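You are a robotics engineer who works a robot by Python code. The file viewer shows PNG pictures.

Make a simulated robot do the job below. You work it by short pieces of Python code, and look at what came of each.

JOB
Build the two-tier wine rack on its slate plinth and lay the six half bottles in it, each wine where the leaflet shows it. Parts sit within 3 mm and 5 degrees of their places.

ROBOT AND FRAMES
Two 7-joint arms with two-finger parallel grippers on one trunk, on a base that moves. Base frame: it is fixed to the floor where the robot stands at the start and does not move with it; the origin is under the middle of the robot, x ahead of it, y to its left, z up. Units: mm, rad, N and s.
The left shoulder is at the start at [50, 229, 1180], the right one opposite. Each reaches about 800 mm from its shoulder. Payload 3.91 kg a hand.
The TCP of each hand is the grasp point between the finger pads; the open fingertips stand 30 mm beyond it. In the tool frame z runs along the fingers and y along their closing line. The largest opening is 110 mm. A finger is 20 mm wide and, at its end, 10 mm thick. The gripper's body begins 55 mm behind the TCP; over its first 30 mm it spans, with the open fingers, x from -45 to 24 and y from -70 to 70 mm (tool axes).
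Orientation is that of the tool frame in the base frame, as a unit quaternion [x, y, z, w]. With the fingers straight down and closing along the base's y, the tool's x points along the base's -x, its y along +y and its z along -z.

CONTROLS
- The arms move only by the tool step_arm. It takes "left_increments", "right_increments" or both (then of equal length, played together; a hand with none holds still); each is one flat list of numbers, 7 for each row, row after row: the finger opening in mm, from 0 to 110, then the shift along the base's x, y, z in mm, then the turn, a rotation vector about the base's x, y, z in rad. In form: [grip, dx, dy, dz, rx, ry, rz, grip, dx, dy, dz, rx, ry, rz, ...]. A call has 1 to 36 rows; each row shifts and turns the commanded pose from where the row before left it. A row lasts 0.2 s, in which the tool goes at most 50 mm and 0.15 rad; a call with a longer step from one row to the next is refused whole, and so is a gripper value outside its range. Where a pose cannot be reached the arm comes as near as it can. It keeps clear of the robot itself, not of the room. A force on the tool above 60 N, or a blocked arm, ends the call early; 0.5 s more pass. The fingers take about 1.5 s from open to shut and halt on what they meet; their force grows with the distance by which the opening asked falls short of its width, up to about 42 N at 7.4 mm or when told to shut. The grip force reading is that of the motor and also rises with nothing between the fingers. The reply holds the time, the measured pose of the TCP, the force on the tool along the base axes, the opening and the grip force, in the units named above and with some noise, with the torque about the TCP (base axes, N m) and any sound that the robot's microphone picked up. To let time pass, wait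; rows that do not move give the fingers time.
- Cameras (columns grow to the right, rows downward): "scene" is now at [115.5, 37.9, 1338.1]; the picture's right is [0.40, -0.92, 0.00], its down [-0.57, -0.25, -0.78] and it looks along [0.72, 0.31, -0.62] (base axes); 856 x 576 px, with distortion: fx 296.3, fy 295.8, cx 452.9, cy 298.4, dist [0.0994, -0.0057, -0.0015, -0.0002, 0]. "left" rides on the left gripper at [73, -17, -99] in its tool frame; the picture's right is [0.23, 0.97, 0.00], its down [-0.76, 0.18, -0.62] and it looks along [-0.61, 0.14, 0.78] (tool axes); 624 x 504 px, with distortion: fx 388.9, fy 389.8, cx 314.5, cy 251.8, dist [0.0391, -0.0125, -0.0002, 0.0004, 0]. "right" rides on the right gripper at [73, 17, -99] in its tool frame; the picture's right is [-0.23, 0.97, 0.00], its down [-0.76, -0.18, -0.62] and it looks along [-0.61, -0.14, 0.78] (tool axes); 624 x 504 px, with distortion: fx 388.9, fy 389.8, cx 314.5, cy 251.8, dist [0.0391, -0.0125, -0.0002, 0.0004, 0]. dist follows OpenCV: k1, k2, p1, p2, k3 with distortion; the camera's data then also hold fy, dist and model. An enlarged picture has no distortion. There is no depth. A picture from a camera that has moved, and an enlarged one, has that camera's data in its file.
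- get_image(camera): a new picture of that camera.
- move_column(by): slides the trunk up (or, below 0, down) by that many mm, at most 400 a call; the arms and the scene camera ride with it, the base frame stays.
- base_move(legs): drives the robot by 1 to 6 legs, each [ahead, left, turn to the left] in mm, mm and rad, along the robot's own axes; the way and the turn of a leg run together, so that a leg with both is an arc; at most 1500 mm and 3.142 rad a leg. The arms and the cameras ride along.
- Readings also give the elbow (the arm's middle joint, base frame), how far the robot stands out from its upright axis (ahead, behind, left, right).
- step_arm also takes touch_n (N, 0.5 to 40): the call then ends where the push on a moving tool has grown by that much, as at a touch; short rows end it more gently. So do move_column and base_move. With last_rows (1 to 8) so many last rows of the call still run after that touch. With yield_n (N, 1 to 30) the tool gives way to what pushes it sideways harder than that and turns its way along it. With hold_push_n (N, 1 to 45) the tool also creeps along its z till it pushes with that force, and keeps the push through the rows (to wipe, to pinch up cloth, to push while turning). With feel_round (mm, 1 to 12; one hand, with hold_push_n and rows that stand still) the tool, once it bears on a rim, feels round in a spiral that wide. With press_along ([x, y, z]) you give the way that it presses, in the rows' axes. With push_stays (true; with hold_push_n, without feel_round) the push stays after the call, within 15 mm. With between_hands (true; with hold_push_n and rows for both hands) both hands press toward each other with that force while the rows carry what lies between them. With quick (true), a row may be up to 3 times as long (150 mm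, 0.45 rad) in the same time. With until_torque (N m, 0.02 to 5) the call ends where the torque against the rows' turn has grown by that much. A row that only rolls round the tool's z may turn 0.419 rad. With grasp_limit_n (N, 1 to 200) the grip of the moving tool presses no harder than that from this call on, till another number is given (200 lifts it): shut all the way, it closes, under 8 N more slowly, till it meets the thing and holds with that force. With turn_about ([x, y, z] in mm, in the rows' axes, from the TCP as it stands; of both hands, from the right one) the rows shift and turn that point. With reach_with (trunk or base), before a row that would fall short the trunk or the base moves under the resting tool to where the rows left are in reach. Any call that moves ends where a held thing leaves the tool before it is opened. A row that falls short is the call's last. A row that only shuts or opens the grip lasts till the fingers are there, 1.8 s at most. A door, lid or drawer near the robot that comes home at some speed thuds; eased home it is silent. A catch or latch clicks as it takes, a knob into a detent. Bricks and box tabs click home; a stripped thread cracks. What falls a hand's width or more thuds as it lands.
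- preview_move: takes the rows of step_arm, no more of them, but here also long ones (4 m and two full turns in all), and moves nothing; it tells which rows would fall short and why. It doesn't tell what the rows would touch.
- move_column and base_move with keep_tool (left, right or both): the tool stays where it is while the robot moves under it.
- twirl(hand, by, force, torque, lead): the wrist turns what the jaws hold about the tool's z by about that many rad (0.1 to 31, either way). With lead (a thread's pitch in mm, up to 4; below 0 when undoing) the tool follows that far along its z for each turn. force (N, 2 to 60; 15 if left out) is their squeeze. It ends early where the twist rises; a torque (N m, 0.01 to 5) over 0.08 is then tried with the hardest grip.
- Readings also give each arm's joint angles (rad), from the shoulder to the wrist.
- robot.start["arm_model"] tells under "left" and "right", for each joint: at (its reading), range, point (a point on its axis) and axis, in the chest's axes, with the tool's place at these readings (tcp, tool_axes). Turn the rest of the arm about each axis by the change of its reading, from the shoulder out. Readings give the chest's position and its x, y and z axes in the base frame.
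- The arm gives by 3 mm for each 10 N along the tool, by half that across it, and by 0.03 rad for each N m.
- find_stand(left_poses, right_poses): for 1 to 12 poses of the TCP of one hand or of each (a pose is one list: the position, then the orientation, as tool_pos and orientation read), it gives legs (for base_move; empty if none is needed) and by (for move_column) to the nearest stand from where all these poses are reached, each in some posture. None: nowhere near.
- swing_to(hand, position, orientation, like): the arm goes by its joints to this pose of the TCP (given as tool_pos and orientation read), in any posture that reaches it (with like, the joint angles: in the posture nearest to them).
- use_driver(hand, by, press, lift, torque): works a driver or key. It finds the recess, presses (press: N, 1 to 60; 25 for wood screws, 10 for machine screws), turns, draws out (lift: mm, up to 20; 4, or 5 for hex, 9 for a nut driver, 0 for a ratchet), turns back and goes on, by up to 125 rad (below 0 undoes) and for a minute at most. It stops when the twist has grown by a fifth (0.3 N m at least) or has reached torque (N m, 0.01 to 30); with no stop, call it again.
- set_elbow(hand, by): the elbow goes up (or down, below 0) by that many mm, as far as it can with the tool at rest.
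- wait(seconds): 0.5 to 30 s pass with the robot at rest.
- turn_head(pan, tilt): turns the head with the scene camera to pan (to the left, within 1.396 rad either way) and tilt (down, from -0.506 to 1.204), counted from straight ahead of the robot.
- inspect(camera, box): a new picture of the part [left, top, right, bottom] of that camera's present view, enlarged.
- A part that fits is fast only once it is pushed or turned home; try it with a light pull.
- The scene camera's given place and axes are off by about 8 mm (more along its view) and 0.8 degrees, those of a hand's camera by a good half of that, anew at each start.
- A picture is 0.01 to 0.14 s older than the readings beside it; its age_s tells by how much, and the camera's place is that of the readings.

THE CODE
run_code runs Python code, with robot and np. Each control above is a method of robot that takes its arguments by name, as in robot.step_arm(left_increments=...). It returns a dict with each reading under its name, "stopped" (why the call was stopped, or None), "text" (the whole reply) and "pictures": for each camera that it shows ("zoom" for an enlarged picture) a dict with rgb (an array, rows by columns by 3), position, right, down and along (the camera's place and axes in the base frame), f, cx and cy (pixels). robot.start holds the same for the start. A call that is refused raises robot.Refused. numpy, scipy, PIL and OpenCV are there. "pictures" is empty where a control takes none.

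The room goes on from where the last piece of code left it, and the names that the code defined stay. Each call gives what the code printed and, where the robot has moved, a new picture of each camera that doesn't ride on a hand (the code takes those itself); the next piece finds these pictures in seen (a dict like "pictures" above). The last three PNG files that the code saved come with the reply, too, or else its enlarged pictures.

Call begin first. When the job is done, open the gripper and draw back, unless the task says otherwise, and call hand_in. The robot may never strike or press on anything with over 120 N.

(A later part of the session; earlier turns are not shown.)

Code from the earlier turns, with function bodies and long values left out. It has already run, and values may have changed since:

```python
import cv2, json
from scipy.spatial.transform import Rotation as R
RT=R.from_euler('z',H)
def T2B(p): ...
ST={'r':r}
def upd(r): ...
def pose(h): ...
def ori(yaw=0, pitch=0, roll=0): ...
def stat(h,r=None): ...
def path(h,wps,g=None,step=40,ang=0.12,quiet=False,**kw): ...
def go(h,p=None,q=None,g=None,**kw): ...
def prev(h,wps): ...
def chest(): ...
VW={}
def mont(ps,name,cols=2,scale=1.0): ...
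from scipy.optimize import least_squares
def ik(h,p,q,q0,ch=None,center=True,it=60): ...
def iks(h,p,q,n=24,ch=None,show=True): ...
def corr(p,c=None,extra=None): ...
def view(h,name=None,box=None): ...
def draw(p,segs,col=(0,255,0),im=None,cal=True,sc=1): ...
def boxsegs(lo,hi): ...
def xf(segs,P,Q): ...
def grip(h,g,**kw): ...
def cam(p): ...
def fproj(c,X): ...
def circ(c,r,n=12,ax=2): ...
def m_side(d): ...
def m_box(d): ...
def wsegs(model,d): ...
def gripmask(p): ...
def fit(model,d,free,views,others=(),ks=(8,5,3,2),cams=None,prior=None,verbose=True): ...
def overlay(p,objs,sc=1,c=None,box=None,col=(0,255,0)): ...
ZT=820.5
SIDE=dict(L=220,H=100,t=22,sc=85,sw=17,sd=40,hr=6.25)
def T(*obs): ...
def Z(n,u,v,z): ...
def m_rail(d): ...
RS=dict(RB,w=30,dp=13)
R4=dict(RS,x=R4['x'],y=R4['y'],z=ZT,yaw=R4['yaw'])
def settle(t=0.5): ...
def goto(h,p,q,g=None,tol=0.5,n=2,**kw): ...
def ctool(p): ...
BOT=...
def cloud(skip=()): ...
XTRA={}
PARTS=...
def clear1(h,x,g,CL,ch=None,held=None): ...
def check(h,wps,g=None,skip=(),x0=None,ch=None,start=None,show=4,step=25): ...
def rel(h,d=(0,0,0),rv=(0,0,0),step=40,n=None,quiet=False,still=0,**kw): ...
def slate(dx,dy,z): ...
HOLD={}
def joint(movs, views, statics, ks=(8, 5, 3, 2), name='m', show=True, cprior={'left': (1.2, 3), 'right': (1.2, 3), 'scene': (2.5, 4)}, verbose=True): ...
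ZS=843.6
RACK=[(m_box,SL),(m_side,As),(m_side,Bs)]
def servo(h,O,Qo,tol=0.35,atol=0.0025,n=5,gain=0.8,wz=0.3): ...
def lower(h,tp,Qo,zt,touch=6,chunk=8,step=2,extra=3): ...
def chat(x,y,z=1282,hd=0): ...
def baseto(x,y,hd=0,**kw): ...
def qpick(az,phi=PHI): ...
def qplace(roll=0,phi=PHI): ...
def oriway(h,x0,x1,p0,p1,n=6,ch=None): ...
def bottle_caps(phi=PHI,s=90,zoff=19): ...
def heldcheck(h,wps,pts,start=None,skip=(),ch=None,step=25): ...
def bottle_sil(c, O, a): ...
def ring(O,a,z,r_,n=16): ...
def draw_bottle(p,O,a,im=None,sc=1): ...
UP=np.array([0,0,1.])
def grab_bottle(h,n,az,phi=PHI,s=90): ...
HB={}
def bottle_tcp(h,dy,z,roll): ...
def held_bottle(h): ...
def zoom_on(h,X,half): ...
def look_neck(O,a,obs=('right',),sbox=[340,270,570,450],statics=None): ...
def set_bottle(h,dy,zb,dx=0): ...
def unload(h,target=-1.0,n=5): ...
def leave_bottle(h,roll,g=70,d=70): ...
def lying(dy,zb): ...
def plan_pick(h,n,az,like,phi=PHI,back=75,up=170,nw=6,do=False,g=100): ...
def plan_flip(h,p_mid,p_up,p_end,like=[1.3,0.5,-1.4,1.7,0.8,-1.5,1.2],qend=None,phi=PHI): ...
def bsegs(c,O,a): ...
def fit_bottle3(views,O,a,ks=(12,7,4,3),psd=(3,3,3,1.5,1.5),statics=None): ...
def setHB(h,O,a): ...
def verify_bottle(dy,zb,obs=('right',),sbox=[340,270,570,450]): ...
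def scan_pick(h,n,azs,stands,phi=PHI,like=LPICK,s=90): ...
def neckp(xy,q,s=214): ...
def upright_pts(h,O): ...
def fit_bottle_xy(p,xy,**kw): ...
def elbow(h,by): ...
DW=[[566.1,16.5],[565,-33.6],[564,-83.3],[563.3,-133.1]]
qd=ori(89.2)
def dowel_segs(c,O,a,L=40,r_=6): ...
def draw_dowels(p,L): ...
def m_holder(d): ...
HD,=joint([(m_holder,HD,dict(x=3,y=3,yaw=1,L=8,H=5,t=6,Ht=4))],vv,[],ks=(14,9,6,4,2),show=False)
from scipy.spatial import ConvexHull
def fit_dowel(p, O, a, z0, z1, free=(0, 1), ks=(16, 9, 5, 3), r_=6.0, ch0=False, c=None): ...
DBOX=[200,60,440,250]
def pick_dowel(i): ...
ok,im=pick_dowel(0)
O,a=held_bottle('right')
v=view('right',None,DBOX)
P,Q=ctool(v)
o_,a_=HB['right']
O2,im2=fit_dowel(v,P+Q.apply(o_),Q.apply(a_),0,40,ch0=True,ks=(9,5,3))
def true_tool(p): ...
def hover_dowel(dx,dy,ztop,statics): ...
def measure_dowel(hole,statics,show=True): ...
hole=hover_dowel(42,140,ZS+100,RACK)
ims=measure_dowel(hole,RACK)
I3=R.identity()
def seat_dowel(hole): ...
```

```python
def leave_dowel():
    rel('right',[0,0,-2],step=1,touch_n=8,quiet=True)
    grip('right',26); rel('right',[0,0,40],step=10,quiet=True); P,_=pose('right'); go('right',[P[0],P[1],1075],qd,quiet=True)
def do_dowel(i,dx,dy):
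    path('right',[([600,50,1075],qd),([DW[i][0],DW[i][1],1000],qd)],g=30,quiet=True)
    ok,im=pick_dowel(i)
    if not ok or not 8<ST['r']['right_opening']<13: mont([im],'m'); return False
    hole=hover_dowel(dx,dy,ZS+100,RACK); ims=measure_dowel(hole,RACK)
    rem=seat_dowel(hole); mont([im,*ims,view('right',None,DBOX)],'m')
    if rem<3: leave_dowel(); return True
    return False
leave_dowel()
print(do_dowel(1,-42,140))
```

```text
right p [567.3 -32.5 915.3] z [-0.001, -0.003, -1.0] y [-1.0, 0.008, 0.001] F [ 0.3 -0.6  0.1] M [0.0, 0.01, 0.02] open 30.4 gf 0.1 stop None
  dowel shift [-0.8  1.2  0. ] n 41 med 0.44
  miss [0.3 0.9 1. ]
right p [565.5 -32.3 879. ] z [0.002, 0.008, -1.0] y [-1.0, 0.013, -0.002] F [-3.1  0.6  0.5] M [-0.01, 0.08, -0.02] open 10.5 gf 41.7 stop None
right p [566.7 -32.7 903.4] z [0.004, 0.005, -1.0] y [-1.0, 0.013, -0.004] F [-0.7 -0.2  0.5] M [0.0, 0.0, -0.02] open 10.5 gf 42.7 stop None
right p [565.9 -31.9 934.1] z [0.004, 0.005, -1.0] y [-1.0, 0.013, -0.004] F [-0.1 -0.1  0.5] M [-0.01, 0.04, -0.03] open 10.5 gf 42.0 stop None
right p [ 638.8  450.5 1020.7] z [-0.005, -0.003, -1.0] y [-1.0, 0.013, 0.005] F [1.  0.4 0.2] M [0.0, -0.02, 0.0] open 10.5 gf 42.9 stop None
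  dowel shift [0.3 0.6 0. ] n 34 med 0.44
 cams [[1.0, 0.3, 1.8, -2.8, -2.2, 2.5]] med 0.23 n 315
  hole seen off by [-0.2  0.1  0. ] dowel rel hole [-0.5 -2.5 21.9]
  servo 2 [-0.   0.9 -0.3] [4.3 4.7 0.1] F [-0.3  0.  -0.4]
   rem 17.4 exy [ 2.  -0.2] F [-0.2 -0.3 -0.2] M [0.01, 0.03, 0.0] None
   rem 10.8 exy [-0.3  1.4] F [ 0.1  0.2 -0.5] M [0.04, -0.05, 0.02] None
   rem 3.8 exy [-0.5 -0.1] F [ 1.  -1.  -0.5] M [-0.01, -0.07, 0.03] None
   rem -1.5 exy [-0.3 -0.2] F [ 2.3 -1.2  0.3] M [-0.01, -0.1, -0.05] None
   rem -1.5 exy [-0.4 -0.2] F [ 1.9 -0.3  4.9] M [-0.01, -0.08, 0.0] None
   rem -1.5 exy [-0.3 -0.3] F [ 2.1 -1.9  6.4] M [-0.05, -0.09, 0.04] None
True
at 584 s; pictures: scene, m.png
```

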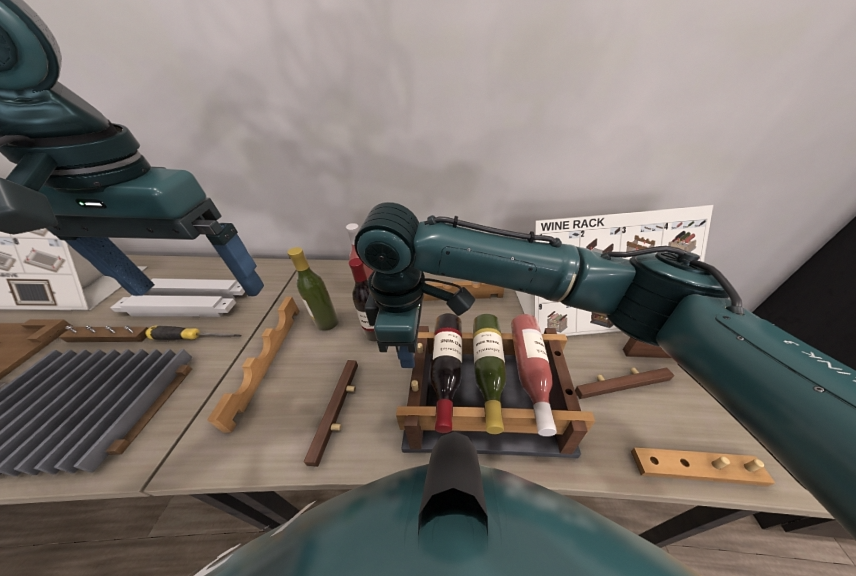

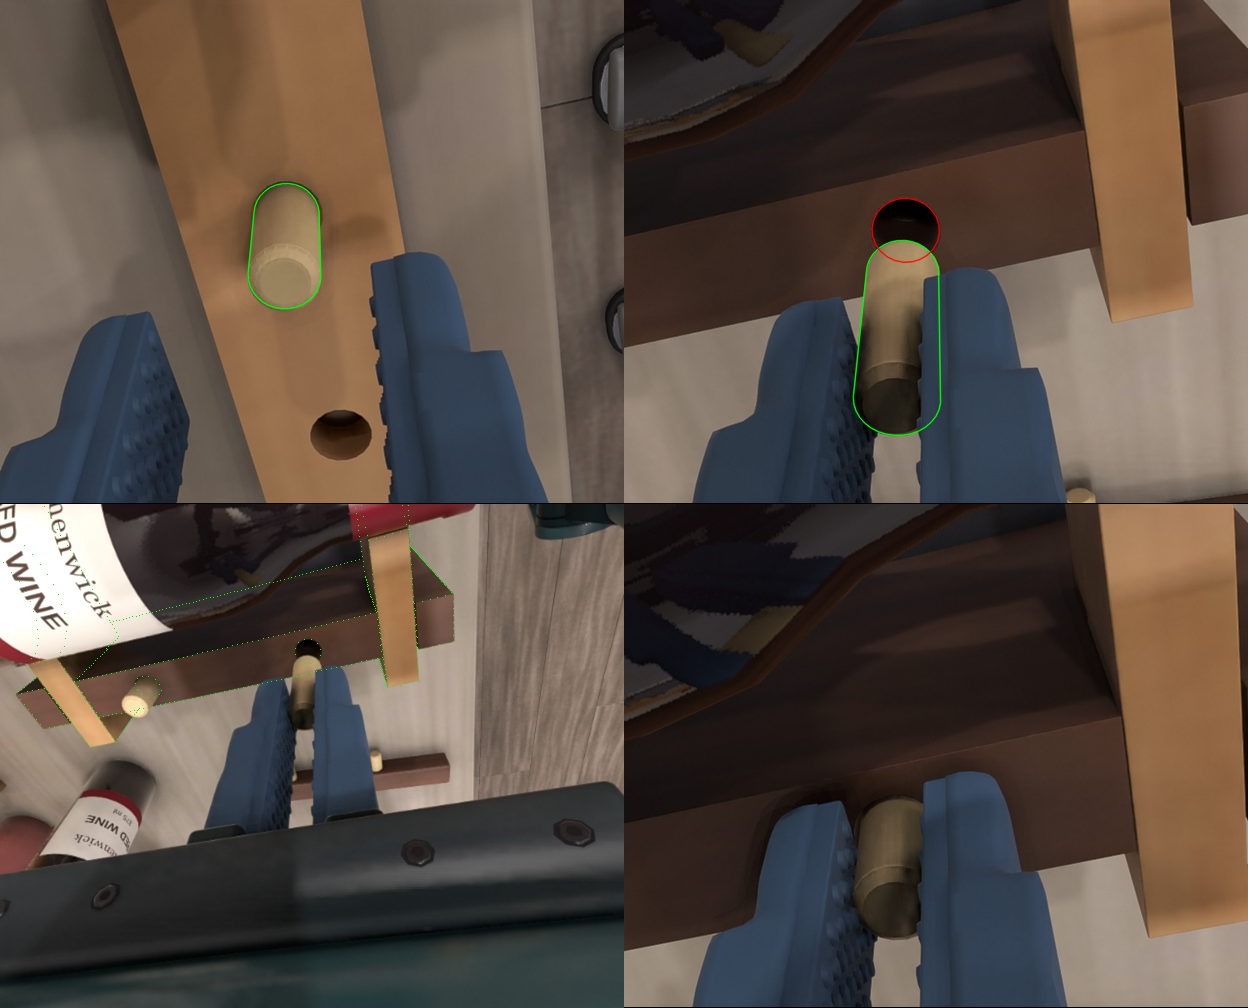

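```python
ok=do_dowel(2,42,-140); print(ok)
if ok: print(do_dowel(3,-42,-140))
```

```text
right p [565.2 -85.5 916.8] z [-0.003, 0.001, -1.0] y [-1.0, 0.015, 0.003] F [-0.4  0.7  0.8] M [-0.01, -0.02, 0.02] open 30.5 gf 0.0 stop None
  dowel shift [0.5 0.1 0. ] n 41 med 0.02
  miss [-0.1 -0.7  0.8]
right p [564.8 -83.2 881. ] z [-0.003, 0.001, -1.0] y [-1.0, 0.016, 0.003] F [ 0.1 -0.4 -0.9] M [-0.01, 0.03, 0.01] open 10.5 gf 42.2 stop None
right p [566.2 -83.1 904. ] z [-0.003, 0.001, -1.0] y [-1.0, 0.018, 0.003] F [-0.7 -0.1  0.4] M [-0.04, 0.01, 0.03] open 10.5 gf 42.2 stop None
right p [564.8 -83.3 934.8] z [-0.004, -0.001, -1.0] y [-1.0, 0.015, 0.004] F [0.6 0.4 0.1] M [-0.04, -0.02, 0.0] open 10.5 gf 41.7 stop None
right p [ 720.3  168.  1020.9] z [0.0, -0.0, -1.0] y [-1.0, 0.006, 0.0] F [-0.5 -0.4  0.4] M [-0.03, 0.0, 0.0] open 10.5 gf 42.0 stop None
  dowel shift [0.3 0.6 0. ] n 33 med 0.08
 cams [[0.6, 0.9, 0.7, -5.1, -1.9, -0.2]] med 0.20 n 400
  hole seen off by [0.1 0.  0. ] dowel rel hole [ 1.3  0.1 22.7]
  servo 2 [-1.3  0.3  0.2] [ 4.2 -3.4  2.8] F [ 0.4 -0.6  0.5]
   rem 17.7 exy [-0.7 -0.1] F [-0.2  0.5  0.1] M [0.0, 0.01, -0.03] None
   rem 11.6 exy [-1.3 -0.5] F [-0.2 -0.3  0.3] M [-0.03, -0.04, 0.0] None
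   rem 5.1 exy [-0.5 -1.3] F [3.1 1.7 1.4] M [0.07, -0.12, 0.02] None
   rem -0.2 exy [-1.1 -1.8] F [ 2.5 -0.2  4.2] M [-0.03, -0.08, 0.02] None
   rem -0.3 exy [-1.1 -1.7] F [1.4 0.4 9.7] M [0.0, -0.02, 0.02] None
True
right p [ 563.3 -132.7  914. ] z [-0.002, -0.001, -1.0] y [-1.0, 0.013, 0.002] F [-0.4  0.1 -0.9] M [0.02, 0.0, 0.01] open 30.5 gf 0.0 stop None
  dowel shift [ 0.1 -0.1  0. ] n 41 med 0.08
  miss [-1.   0.2 -1.1]
right p [ 562.6 -132.1  879.8] z [0.007, 0.007, -1.0] y [-1.0, 0.013, -0.007] F [ 0.1 -0.4  0.2] M [0.01, -0.04, 0.0] open 10.3 gf 41.9 stop None
right p [ 563.1 -131.7  905.5] z [0.007, 0.007, -1.0] y [-1.0, 0.013, -0.007] F [ 0.4 -0.6  0.2] M [0.01, 0.01, 0.01] open 10.3 gf 41.9 stop None
right p [ 563.9 -132.4  935.2] z [0.007, 0.007, -1.0] y [-1.0, 0.013, -0.007] F [ 0.7 -0.4 -0.6] M [-0.02, 0.01, -0.01] open 10.3 gf 42.0 stop None
right p [ 635.9  171.  1019.6] z [0.0, -0.0, -1.0] y [-1.0, 0.016, 0.0] F [-0.4 -0.6  0.4] M [-0.0, -0.01, 0.02] open 10.3 gf 42.1 stop None
  dowel shift [0.1 0.1 0. ] n 34 med 0.05
 cams [[1.3, 1.1, 1.0, -5.0, -0.4, 2.9]] med 0.24 n 506
  hole seen off by [0.1 0.1 0. ] dowel rel hole [ 0.2 -0.3 21.3]
  servo 2 [ 0.  -0.3 -0.8] [ 1.3  3.7 -1.1] F [ 0.3 -0.6  0.1]
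   rem 17.8 exy [ 1.5 -0.6] F [0.9 0.2 0.9] M [0.01, -0.06, 0.0] None
   rem 10.6 exy [ 0.8 -0.4] F [0.6 0.6 0.1] M [0.02, 0.02, -0.02] None
   rem 3.3 exy [ 1.4 -0.4] F [ 0.4  0.  -0.5] M [0.02, -0.01, -0.03] None
  >> stopped in row 4 (right hand): the force on the tool changed by as much as was asked; the commanded pose now lies on the row's line, as far along as the tool got
   rem -0.3 exy [-0.6 -1.2] F [ 0.6 -0.   1.1] M [0.01, -0.01, -0.03] stopped in row 4 (right hand): the force on the tool changed by as much as was asked; the commanded pose now lies on the row's line, as far along as the tool got
True
at 643 s; pictures: scene, m.png
```

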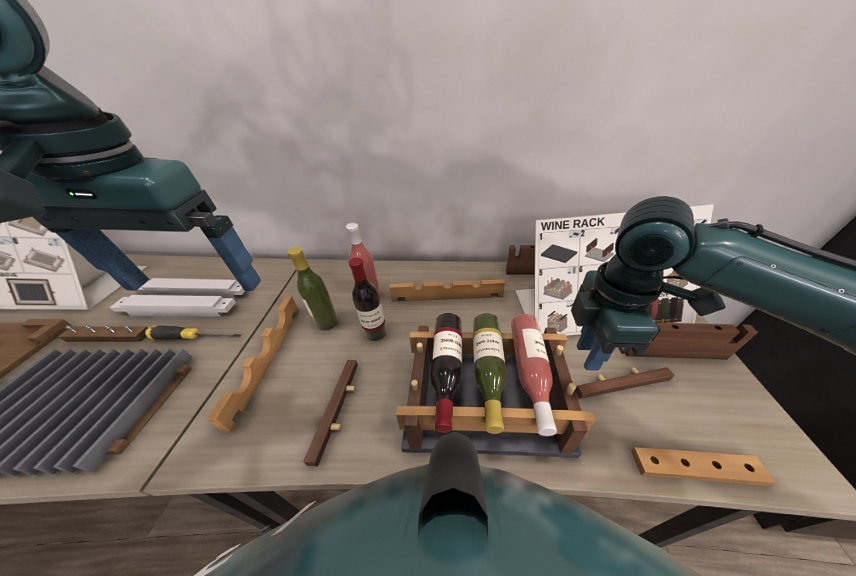

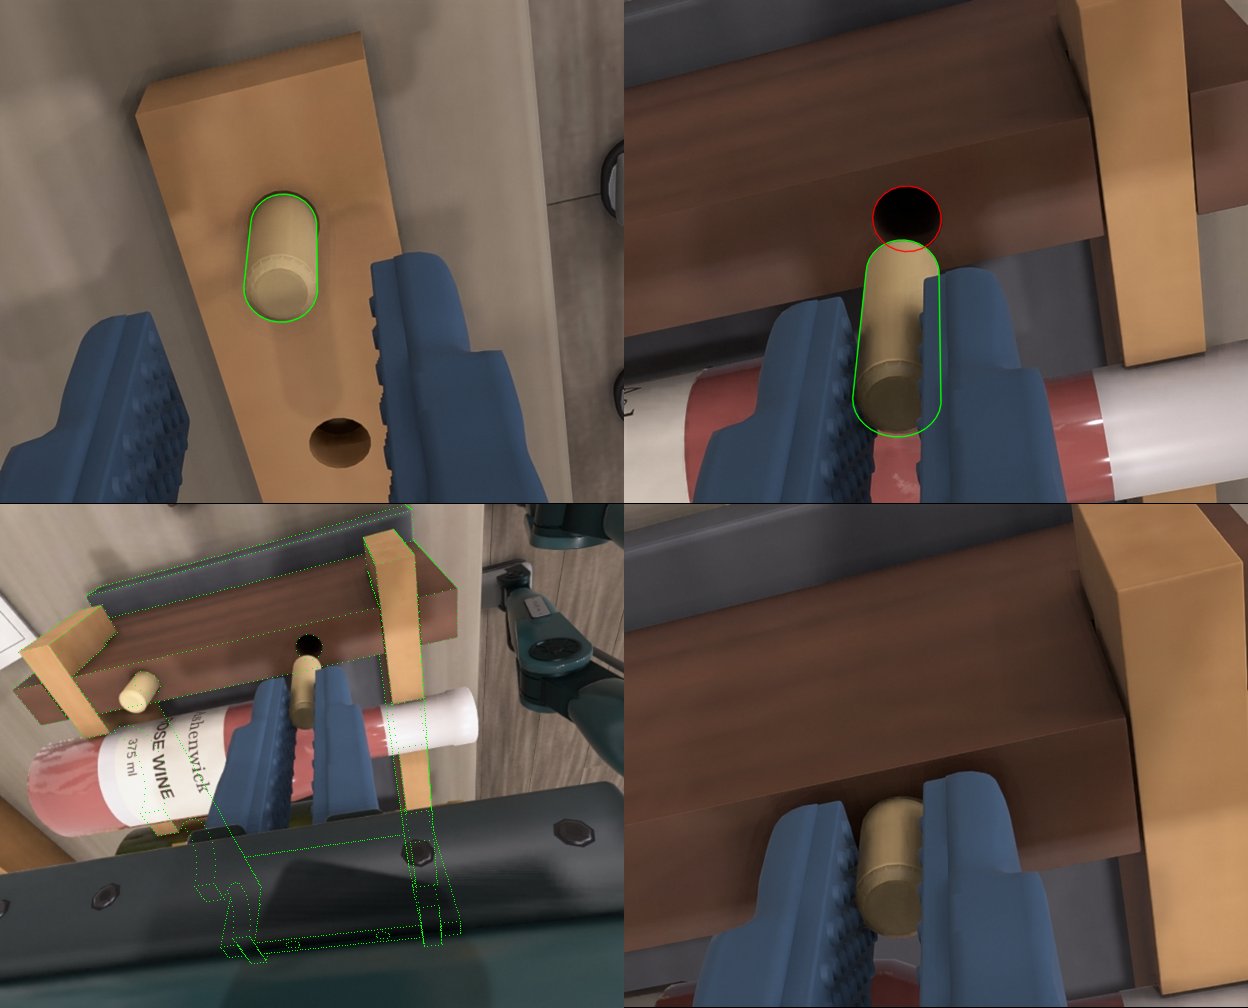

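```python
XTRA['dowels']=np.concatenate([ring(slate(dx,dy,ZS+100),UP,z,6,8)[:,0] for dx in(-42,42) for dy in(-140,140) for z in(5,12,20)])
XTRA['holder']=np.concatenate([np.linspace(a,b,20) for a,b in wsegs(m_box,dict(HD,t=40))])
go('right',[560,100,1180],ori(20),g=110)
D=dict(SIDE,x=1135,y=99,z=ZT,yaw=88.5)
def fs(h,poses):
    r=robot.find_stand(**{h+'_poses':[[float(x) for x in np.r_[T2B(p),(RT*q).as_quat()]] for p,q in poses]})
    print(h,poses[0][0],r['text'].replace('\n',' ')); return r
print(chest()[0])
for x in (1040,1070,1100,1135,1170):
    fs('left',[([x,160,905],ori(-90,20))])
    fs('right',[([x,160,905],ori(-90,20))])
```

```text
right p [ 560.   100.4 1179.1] z [0.002, -0.0, -1.0] y [-0.337, 0.942, -0.001] F [-0.6  0.4  0.3] M [0.0, 0.01, -0.01] open 110.0 gf 0.1 stop None
[ 245.8  378.5 1284.6]
left [1040, 160, 905] legs: [[75.0, -75.0, 0.0], [0.0, 0.0, -1.571]] by: -200.0
right [1040, 160, 905] legs: [[75.0, -150.0, 0.0], [0.0, 0.0, 1.571]] by: -200.0
left [1070, 160, 905] legs: [[75.0, -75.0, 0.0], [0.0, 0.0, -1.571]] by: -200.0
right [1070, 160, 905] legs: [[75.0, -150.0, 0.0], [0.0, 0.0, 1.571]] by: -200.0
left [1100, 160, 905] legs: [[75.0, -75.0, 0.0], [0.0, 0.0, -1.571]] by: -200.0
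right [1100, 160, 905] legs: [[75.0, -150.0, 0.0], [0.0, 0.0, 1.571]] by: -200.0
left [1135, 160, 905] legs: None by: None
right [1135, 160, 905] legs: None by: None
left [1170, 160, 905] legs: None by: None
right [1170, 160, 905] legs: None by: None
at 645 s; pictures: scene
```

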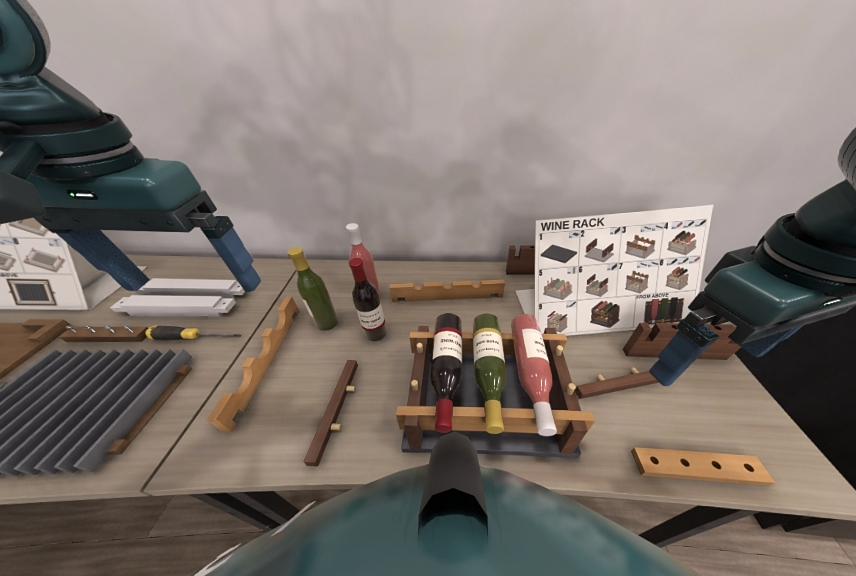

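```python
for bx in (270,292):
    baseto(bx,380)
    for x,pit in ((1120,20),(1135,20),(1135,45),(1150,30)):
        fs('left',[([x,160,905],ori(-90,pit))])
W=[([760,450,1220],ori(-20,20)),([920,380,1180],ori(-50,25))]
check('left',W); r=prev('left',W)
```

```text
base [ 268.3  380.3 1284.6] hd -0.3 dt 1.3 None []
left [1120, 160, 905] legs: None by: None
left [1135, 160, 905] legs: None by: None
left [1135, 160, 905] legs: None by: None
left [1150, 160, 905] legs: None by: None
base [ 298.2  381.4 1284.3] hd -0.3 dt 0.7 None []
left [1120, 160, 905] legs: None by: None
left [1135, 160, 905] legs: None by: None
left [1135, 160, 905] legs: None by: None
left [1150, 160, 905] legs: None by: None
-> [ 760.  450. 1220.] err 0.0 margin 0.05 j [1.62, 0.53, -1.25, 1.88, 1.42, -1.7, 0.97] elb [ 627.  748. 1303.] [('red2', 'fing', 162), ('b1L', 'fing', 214), ('b1M', 'fing', 225), ('white1', 'fing', 227)]
-> [ 920.  380. 1180.] err 0.0 margin 0.36 j [1.55, 0.18, -1.27, 1.04, 1.41, -1.38, -0.04] elb [ 658.  645. 1283.] [('red2', 'fing', 148), ('leaflet', 'fing', 180), ('b1M', 'fing', 190), ('b1L', 'fing', 194)]
every row is in reach
at 648 s; pictures: scene
```

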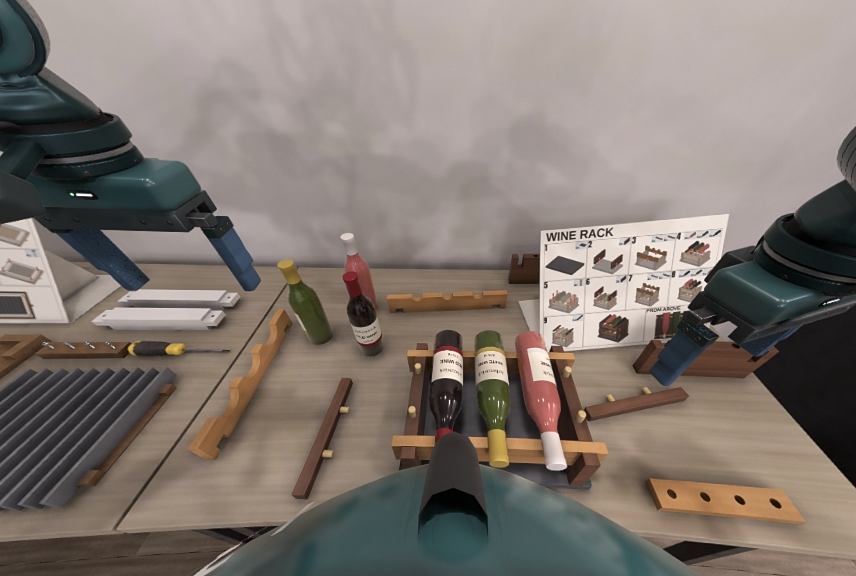

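```python
path('left',W); settle(); v1=view('left','d1')
W=[([990,400,1130],ori(-70,25))]
check('left',W); path('left',W); settle(); v2=view('left','d2')
vs=view('scene','d3',[370,215,620,350])
D,R4n=joint([(m_side,D,dict(x=10,y=10,yaw=3)),(m_rail,R4,dict(x=4,y=4,yaw=1))],[v1,v2,vs],RACK,ks=(14,9,5,3,2))
```

```text
left p [ 913.9  379.  1183.8] z [0.275, -0.323, -0.905] y [0.765, 0.645, 0.002] F [-1.3 -0.5  0.3] M [0.01, -0.03, 0.01] open 109.9 gf 0.1 stop None
-> [ 990.  400. 1130.] err 26.9 margin 0.29 j [1.52, -0.01, -1.27, 0.43, 1.58, -1.35, -0.82] elb [ 656.  586. 1277.] [('red2', 'cam', 115), ('b1L', 'fing', 155), ('b1M', 'fing', 168), ('rose2', 'cam', 172)]
  >> left hand out of reach, approached as far as the arm can: row 3 (row 3: the arm is stretched; short by 21.0 mm and 0.07 rad)
left p [ 973.1  396.2 1137.6] z [0.168, -0.383, -0.908] y [0.914, 0.405, -0.002] F [-0.9 -0.7 -0.1] M [-0.02, -0.01, -0.03] open 109.9 gf 0.1 stop None
 cams [[0.7, -0.0, 0.9, -0.1, -0.4, -1.5], [0.3, 0.1, 0.3, 0.8, 0.1, 0.6], [0.5, 0.2, 0.0, 0.8, 0.1, -0.8]] med 0.12 n 798
   x=1136.71(0.71) y=98.42(0.51) yaw=89.96(0.13)
   x=1013.00(0.47) y=400.86(0.39) yaw=93.60(0.07)
at 653 s; pictures: scene, m.png
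```

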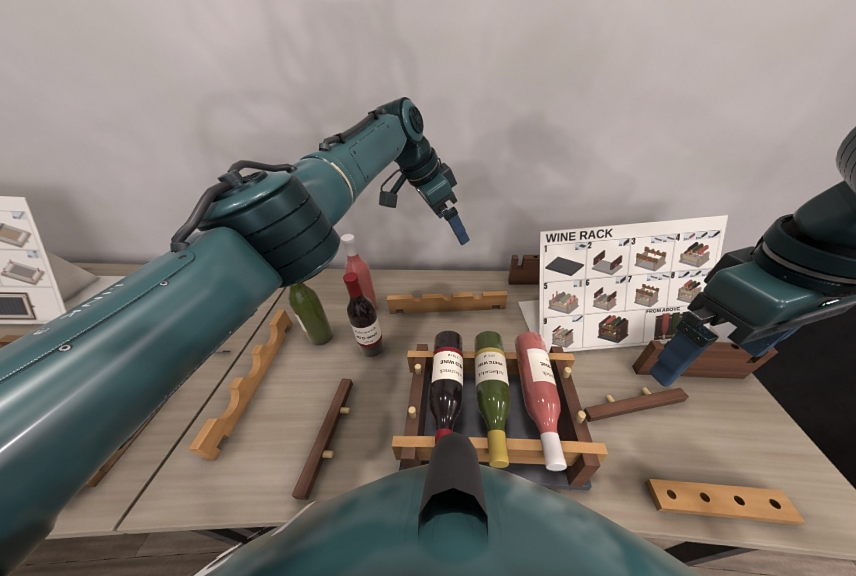

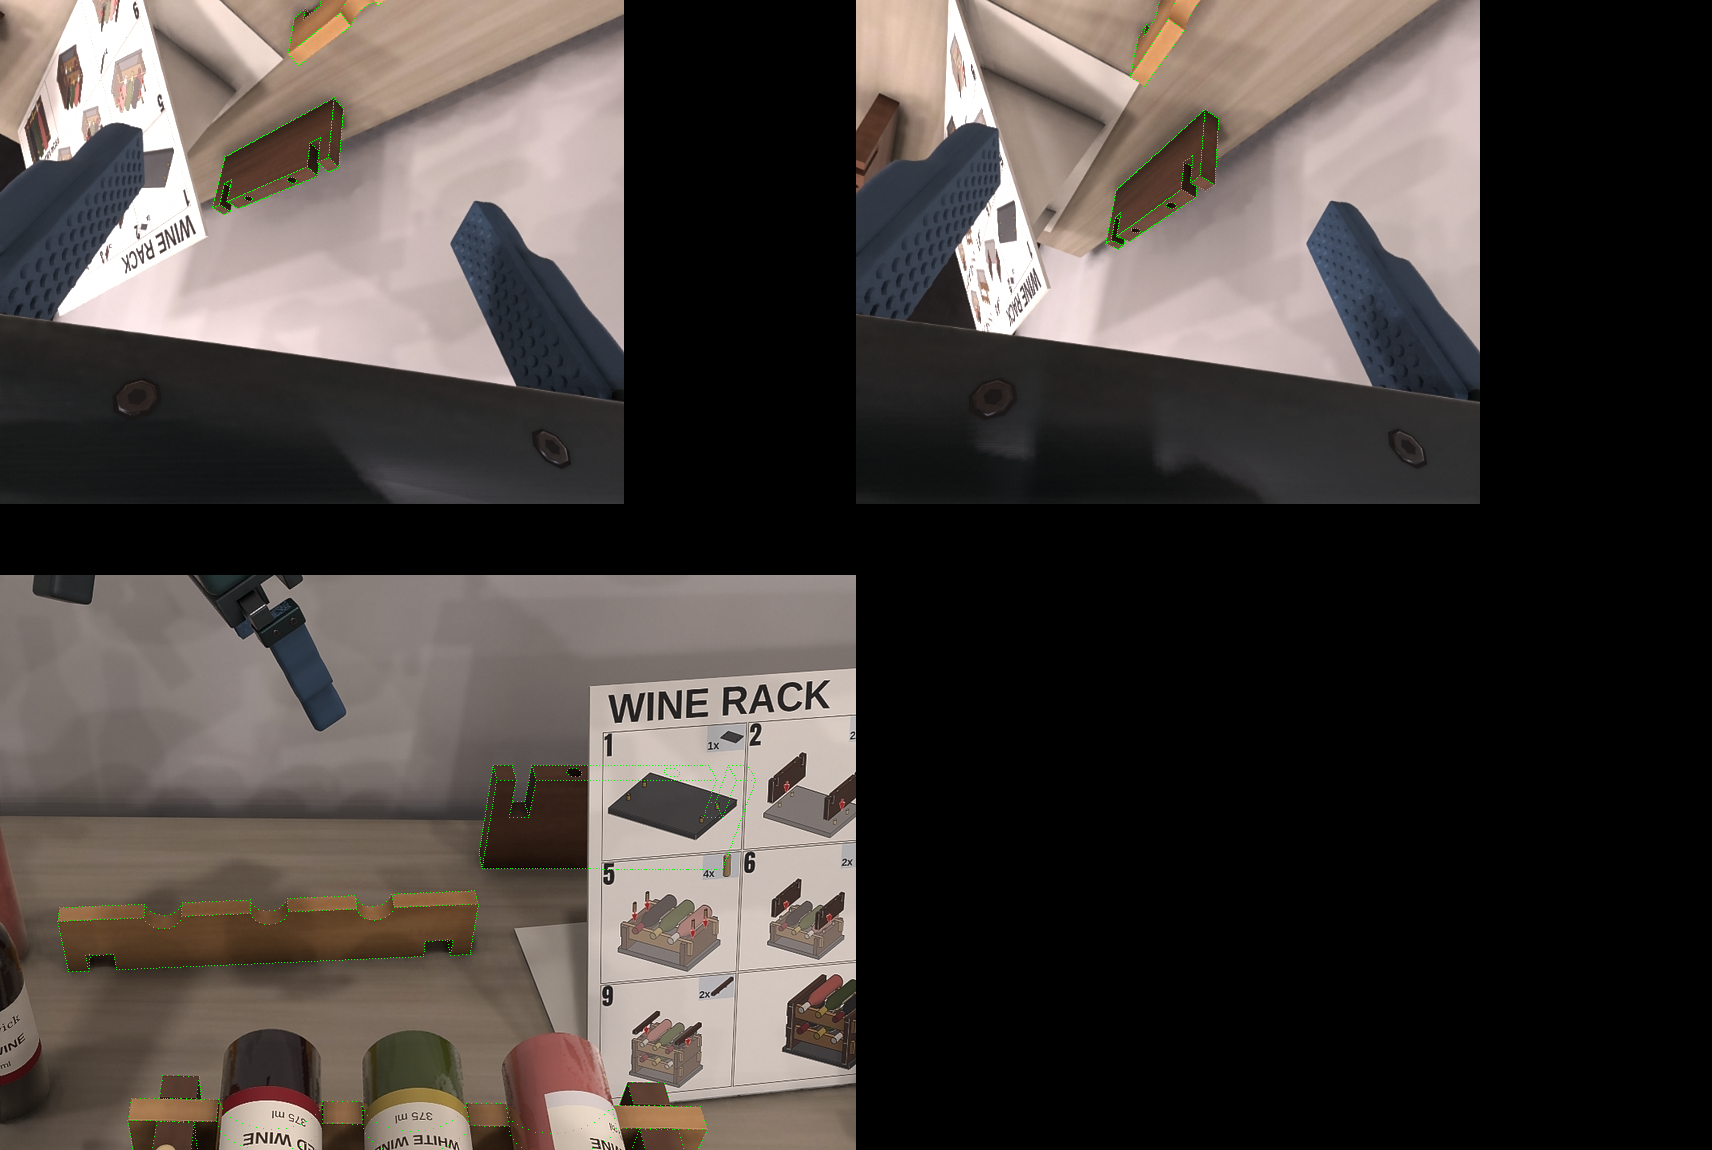

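```python
print('skirt floor',Z('sr2',52,563-504,0),Z('sr2',146,657-504,0))
for z in (70,80,90,100): print(z,Z('sr2',5,573-504,z),Z('sr2',132,681-504,z))
print('table far',Z(v1,618,18,ZT),Z(v1,345,140,ZT),Z(v2,1438-856,2,ZT),Z(v2,1080-856,257,ZT))
print('leaf top',T((v1,207,237),(v2,1049-856,289),(vs,590,686-575)))
print('prop',T((v1,283,60),(v2,1139-856,84)),Z(v2,1040-856,237,ZT))
z1=view('scene',None,[630,240,856,400])
P,Q=pose('right')
S=xf(boxsegs([-25,-65,-105],[25,65,-55]),P,Q)
im=draw(z1,S)
up=cv2.resize(VW['sr2']['rgb'][20:220,0:200],None,fx=2.8,fy=2.8,interpolation=cv2.INTER_CUBIC)
mont([im,up],'m')
```

```text
skirt floor [1196.2 -738.3    0. ] [1220.9 -403.4    0. ]
70 [1278.  -785.2   70. ] [1277.8 -380.3   70. ]
80 [1271.6 -780.4   80. ] [1271.4 -379.1   80. ]
90 [1265.3 -775.6   90. ] [1265.  -377.8   90. ]
100 [1258.9 -770.8  100. ] [1258.7 -376.6  100. ]
table far [1203.9  502.   820.5] [1199.3  177.5  820.5] [1202.4  427.5  820.5] [1190.6 -293.4  820.5]
[1004.   185.5 1085.3] [0.3, 0.2, 0.4]
leaf top [1004.   185.5 1085.3]
[1042.8  194.1  829.9] [0.4, 0.4]
prop [1042.8  194.1  829.9] [1089.7 -268.8  820.5]
at 653 s; pictures: m.png
```

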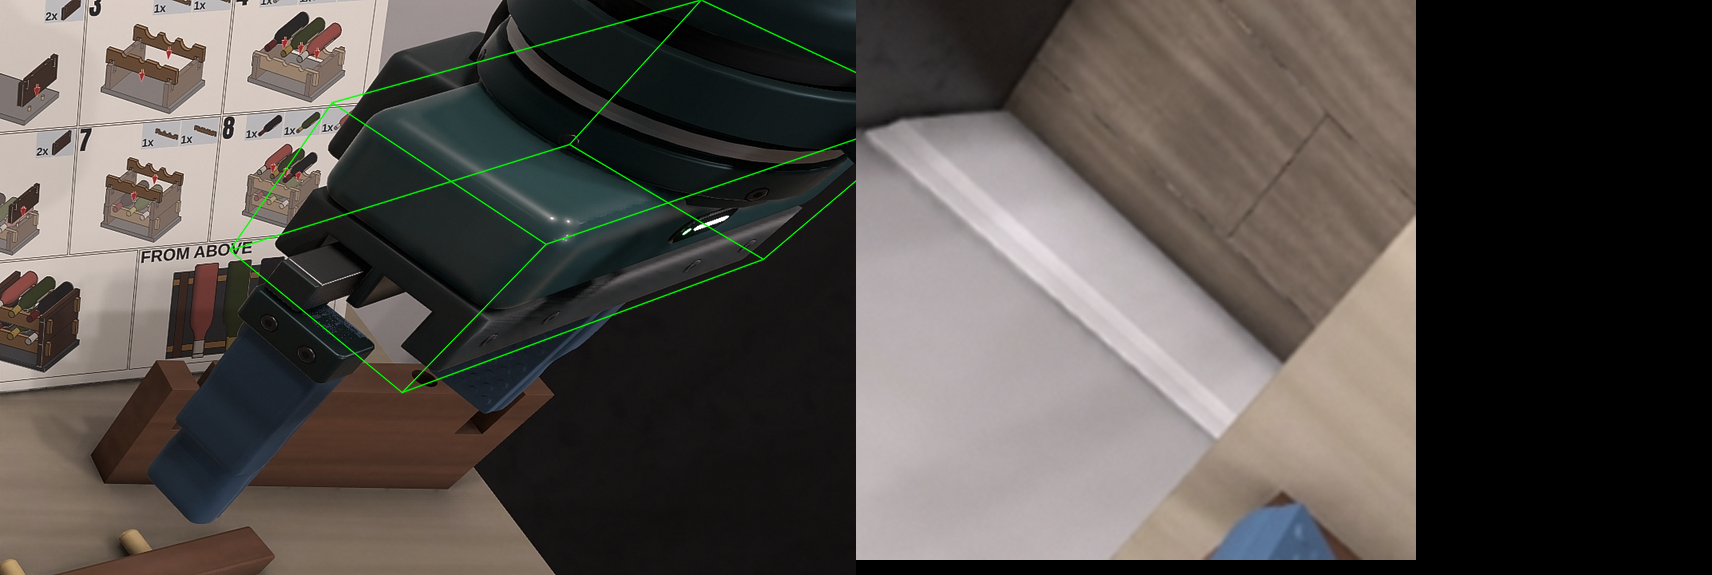

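```python
D=dict(SIDE,x=1136.7,y=98.4,z=ZT,yaw=90); PARTS['D']=(m_side,D)
R4=dict(RS,x=1013,y=400.9,z=ZT,yaw=93.6); PARTS['R4']=(m_rail,R4)
LEAF=[[855,166,ZT],[907,-253,ZT],[1056,-240,1088],[1000,187,1090]]
yy,zz=np.meshgrid(np.arange(-200,900,12.),np.arange(830,1500,12.)); XTRA['wall']=np.stack([1220+0.011*(yy.ravel()-200),yy.ravel(),zz.ravel()],1)
BOT['rose2']=[1020,635]; BOT['red2']=[877,590]
qD=ori(-90,40); pD=np.array([1136.7,135,906.])
for st in [(321,380,1130,-78),(321,400,1100,-78),(321,420,1150,-78),(321,380,1180,-78)]:
    ch=chat(*st); print(st)
    for x,m,el in iks('left',pD,qD,n=30,ch=ch,show=False)[:5]:
        res,_=clear1('left',x,44,cloud(['D']),ch); res.sort()
        print('  ',np.round(x,2).tolist(),'m %.2f'%m,el.round(),[(a_,k,int(d)) for d,a_,k in res[:4]])
```

```text
(321, 380, 1130, -78)
   [1.45, 0.89, 1.89, 0.53, -1.02, -1.48, -1.73] m 0.50 [ 840.  258. 1102.] [('wall', 'body', 12), ('leaflet', 'fore', 19), ('table', 'any', 56), ('b1M', 'upper', 68)]
   [0.59, 1.22, -0.02, 0.53, 1.56, -1.33, -1.22] m 0.50 [ 856.  365. 1054.] [('wall', 'body', 12), ('b1L', 'upper', 29), ('b1M', 'upper', 39), ('table', 'any', 56)]
   [0.91, 1.38, -0.99, 0.53, 2.24, -1.16, -1.28] m 0.50 [ 864.  376. 1092.] [('wall', 'body', 12), ('table', 'any', 56), ('b1L', 'upper', 60), ('leaflet', 'fore', 71)]
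   [1.48, 0.9, 1.95, 0.53, 2.03, 1.45, 1.4] m 0.50 [ 841.  259. 1107.] [('wall', 'body', 12), ('leaflet', 'fore', 19), ('table', 'any', 56), ('b1M', 'upper', 72)]
   [1.28, 1.4, -1.61, 0.53, -0.62, 1.11, 1.8] m 0.50 [ 865.  373. 1108.] [('wall', 'body', 12), ('table', 'any', 56), ('leaflet', 'fore', 69), ('b1L', 'upper', 73)]
(321, 400, 1100, -78)
   [1.45, 0.87, 1.68, 0.51, -0.84, -1.53, -1.64] m 0.48 [ 837.  271. 1075.] [('wall', 'body', 12), ('leaflet', 'fore', 26), ('b1M', 'upper', 39), ('b1R', 'upper', 50)]
   [1.11, 1.35, -1.08, 0.51, 2.13, -1.21, -1.21] m 0.48 [ 864.  383. 1071.] [('wall', 'body', 12), ('b1L', 'upper', 37), ('table', 'any', 56), ('b1M', 'upper', 57)]
   [1.58, 0.89, 1.92, 0.51, 1.95, 1.45, 1.46] m 0.48 [ 840.  274. 1095.] [('wall', 'body', 12), ('leaflet', 'fore', 27), ('b1M', 'upper', 55), ('table', 'any', 56)]
   [1.45, 1.37, -1.68, 0.51, -0.72, 1.15, 1.88] m 0.48 [ 865.  381. 1088.] [('wall', 'body', 12), ('b1L', 'upper', 50), ('table', 'any', 56), ('b1M', 'upper', 68)]
   [1.1, 1.35, -1.04, 0.51, -1.03, 1.21, 1.93] m 0.48 [ 864.  383. 1070.] [('wall', 'body', 12), ('b1L', 'upper', 36), ('table', 'any', 56), ('b1M', 'upper', 56)]
(321, 420, 1150, -78)
   [1.07, 1.09, -0.24, 0.17, 1.37, -1.29, -1.38] m 0.13 [ 851.  340. 1096.] [('wall', 'body', 12), ('table', 'any', 56), ('leaflet', 'fore', 56), ('b1M', 'upper', 68)]
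   [1.14, 1.13, -0.97, 0.16, 2.03, -1.24, -1.39] m 0.13 [ 852.  341. 1099.] [('wall', 'body', 12), ('table', 'any', 56), ('leaflet', 'fore', 56), ('b1M', 'upper', 71)]
   [1.2, 0.99, 1.4, 0.16, -0.37, -1.35, -1.5] m 0.12 [ 849.  333. 1098.] [('wall', 'body', 12), ('leaflet', 'fore', 53), ('table', 'any', 56), ('b1M', 'upper', 68)]
   [1.17, 1.14, -1.19, 0.15, -0.92, 1.23, 1.74] m 0.12 [ 852.  340. 1100.] [('wall', 'body', 12), ('table', 'any', 56), ('leaflet', 'fore', 56), ('b1M', 'upper', 71)]
   [1.29, 1.0, 1.95, 0.15, 2.17, 1.32, 1.61] m 0.12 [ 850.  334. 1100.] [('wall', 'body', 12), ('leaflet', 'fore', 53), ('table', 'any', 56), ('b1M', 'upper', 70)]
(321, 380, 1180, -78)
   [0.98, 0.94, 1.31, 0.35, -0.06, -1.45, -1.56] m 0.32 [ 841.  295. 1091.] [('wall', 'body', 12), ('leaflet', 'fore', 37), ('table', 'any', 56), ('b1M', 'upper', 59)]
   [1.17, 0.94, 1.81, 0.35, -0.7, -1.41, -1.67] m 0.32 [ 843.  285. 1111.] [('wall', 'body', 12), ('leaflet', 'fore', 31), ('table', 'any', 56), ('leafbase', 'fing', 73)]
   [0.69, 1.11, 0.14, 0.35, 1.32, -1.32, -1.37] m 0.32 [ 850.  338. 1089.] [('wall', 'body', 12), ('table', 'any', 56), ('leaflet', 'fore', 56), ('b1M', 'upper', 62)]
   [0.76, 1.23, -0.6, 0.35, 2.0, -1.2, -1.38] m 0.32 [ 856.  349. 1107.] [('wall', 'body', 12), ('table', 'any', 56), ('leaflet', 'fore', 59), ('leafbase', 'fing', 73)]
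   [0.89, 1.26, -1.04, 0.35, 2.34, -1.15, -1.42] m 0.32 [ 858.  349. 1118.] [('wall', 'body', 12), ('table', 'any', 56), ('leaflet', 'fore', 59), ('leafbase', 'fing', 73)]
at 653 s; pictures: none, as the robot has not moved
```

```python
qk=ori(-60,20); pk=np.array([900,400,1200.])
go('left',pk,qk,g=44)
go('right',[600,120,1230],ori(0))
baseto(319,370)
P,Q=pose('left'); x=np.array(ST['r']['left_joint angles'])
for hd,z in [(0,1284),(-20,1284),(-40,1284),(-60,1284),(-78,1284),(-78,1210),(-78,1140)]:
    for k in range(3): x,e,m,el=ik('left',P,Q,x,chat(319,370,z,hd),center=False,it=15)
    print(hd,z,np.round(x,2).tolist(),'e %.1f m %.2f'%(e,m),el.round())
```

```text
left p [ 900.6  400.7 1202.2] z [0.177, -0.293, -0.94] y [0.864, 0.503, 0.006] F [ 0.3  0.8 -0.4] M [0.0, -0.02, -0.02] open 44.4 gf 0.1 stop None
right p [ 599.4  121.3 1231. ] z [0.004, -0.003, -1.0] y [-0.002, 1.0, -0.003] F [0.6 0.7 0.1] M [0.03, -0.0, -0.02] open 110.0 gf 0.0 stop None
base [ 319.7  370.5 1280. ] hd -0.3 dt 1.2 None []
0 1284 [1.62, 0.2, -1.3, 1.01, 1.55, -1.49, -0.24] e 0.0 m 0.52 [ 676.  641. 1304.]
-20 1284 [1.57, 0.8, -1.27, 1.5, 1.55, -1.52, -0.0] e 0.0 m 0.48 [ 732.  685. 1289.]
-40 1284 [1.51, 1.4, -1.2, 1.82, 1.61, -1.53, 0.09] e 0.0 m 0.48 [ 754.  698. 1287.]
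-60 1284 [1.5, 2.03, -1.21, 2.0, 1.73, -1.48, -0.0] e 0.0 m 0.51 [ 731.  688. 1299.]
-78 1284 [1.58, 2.54, -1.25, 2.01, 1.78, -1.52, -0.19] e 0.0 m 0.02 [ 689.  648. 1288.]
-78 1210 [1.48, 2.48, -1.0, 1.9, 1.89, -1.68, -0.16] e 0.0 m 0.09 [ 705.  638. 1243.]
-78 1140 [1.34, 2.42, -0.76, 1.75, 1.97, -1.82, -0.15] e 0.0 m 0.15 [ 720.  622. 1205.]
at 657 s; pictures: scene
```

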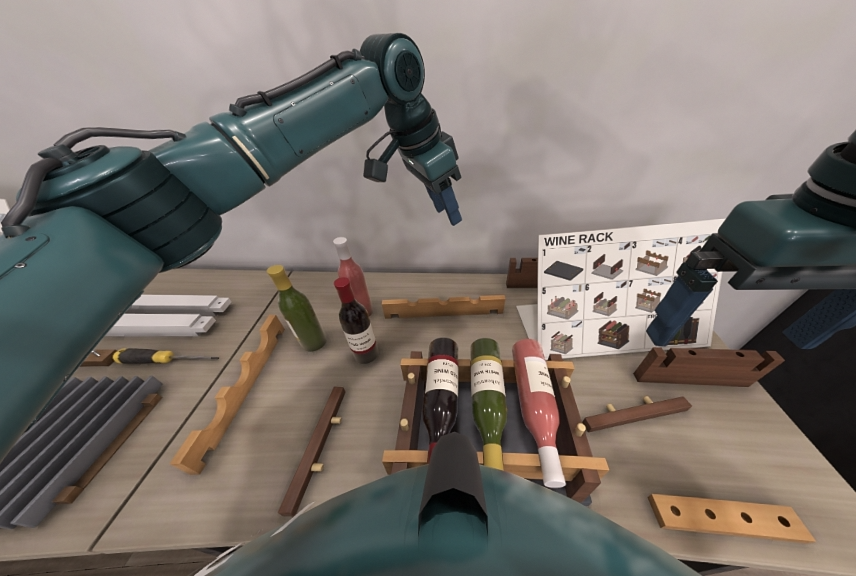

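```python
def turn(hd,**kw):
    c,C_=chest(); h0=np.degrees(np.arctan2(C_[1,0],C_[0,0])); t0=ST['r']['time']
    r=upd(robot.base_move(legs=[[0,0,float(np.radians(hd-h0))]],**kw))
    extra=[x for x in r['text'].split('\n') if not any(x.startswith(k) for k in ('time','left_','right_','trunk travel','robot x','stands out','chest','head pan'))]
    c,C_=chest(); print('base',c,'hd %.1f'%np.degrees(np.arctan2(C_[1,0],C_[0,0])),'dt %.1f'%(r['time']-t0),r['stopped'],extra,'L',pose('left')[0],r['left_joint angles']); return r
r=turn(-22,keep_tool='left')
if not r['stopped']: r=turn(-45,keep_tool='left')
if not r['stopped']:
    go('left',[1000,330,1190],ori(-80,25))
    r=turn(-62,keep_tool='left')
if not r['stopped']: r=turn(-78,keep_tool='left')
upd(robot.turn_head(pan=1.25,tilt=0.65)); stat('left'); stat('right')
```

```text
base [ 317.5  371.2 1284.2] hd -14.4 dt 4.6 stopped in leg 1: the robot was blocked (the scanner: something stands in the base's way); the commanded pose is now the measured one ['stops so far: 1', "stopped in leg 1: the robot was blocked (the scanner: something stands in the base's way); the commanded pose is now the measured one"] L [ 922.7  387.6 1198.5] [1.559, 0.621, -1.25, 1.384, 1.518, -1.524, -0.047]
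left p [ 922.7  387.7 1198.5] z [0.172, -0.3, -0.938] y [0.868, 0.497, 0.0] F [0.9 0.1 0.2] M [-0.01, -0.02, -0.02] open 44.4 gf 0.1 stop None
right p [ 549.9   45.5 1228. ] z [0.003, -0.003, -1.0] y [0.24, 0.971, -0.002] F [-0.5 -0.4 -0.6] M [-0.02, -0.03, -0.02] open 110.0 gf 0.0 stop None
at 664 s; pictures: scene
```

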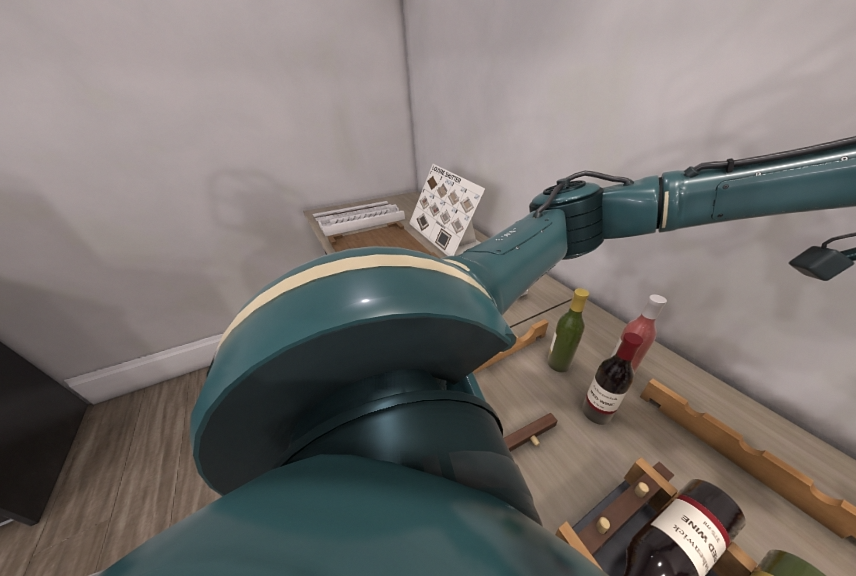

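```python
upd(robot.turn_head(pan=0.2,tilt=0.75))
W=[([540,20,1150],ori(50,10)),([520,0,1050],ori(105,35))]
check('right',W); path('right',W); settle()
v=view('right')
c,C_=chest()
S=[]
for rr in (150,200,295): S+=list(ring(np.array([c[0],c[1],0]),UP,805,rr,36))
mont([draw(v,S,sc=2)[:760]],'m',cols=1)
```

```text
-> [ 540.   20. 1150.] err 0.0 margin 0.09 j [1.37, 1.49, -1.14, 2.4, 1.77, -1.57, -0.21] elb [ 274. -172. 1284.] [('R3', 'fing', 208), ('A', 'fing', 210), ('dowels', 'fing', 224), ('b1R', 'fing', 229)]
-> [ 520.    0. 1050.] err 0.0 margin 0.13 j [1.12, 1.53, -1.38, 2.06, 2.06, -1.38, -1.67] elb [ 262. -170. 1273.] [('R3', 'fing', 134), ('A', 'fing', 147), ('dowels', 'fing', 151), ('holder', 'fing', 181)]
  >> stops so far: 1
right p [ 519.     1.3 1053.9] z [-0.149, 0.559, -0.816] y [-0.966, -0.259, -0.001] F [-0.8 -0.6  0.3] M [0.02, 0.01, -0.01] open 110.0 gf 0.1 stop None
at 670 s; pictures: scene, m.png
```

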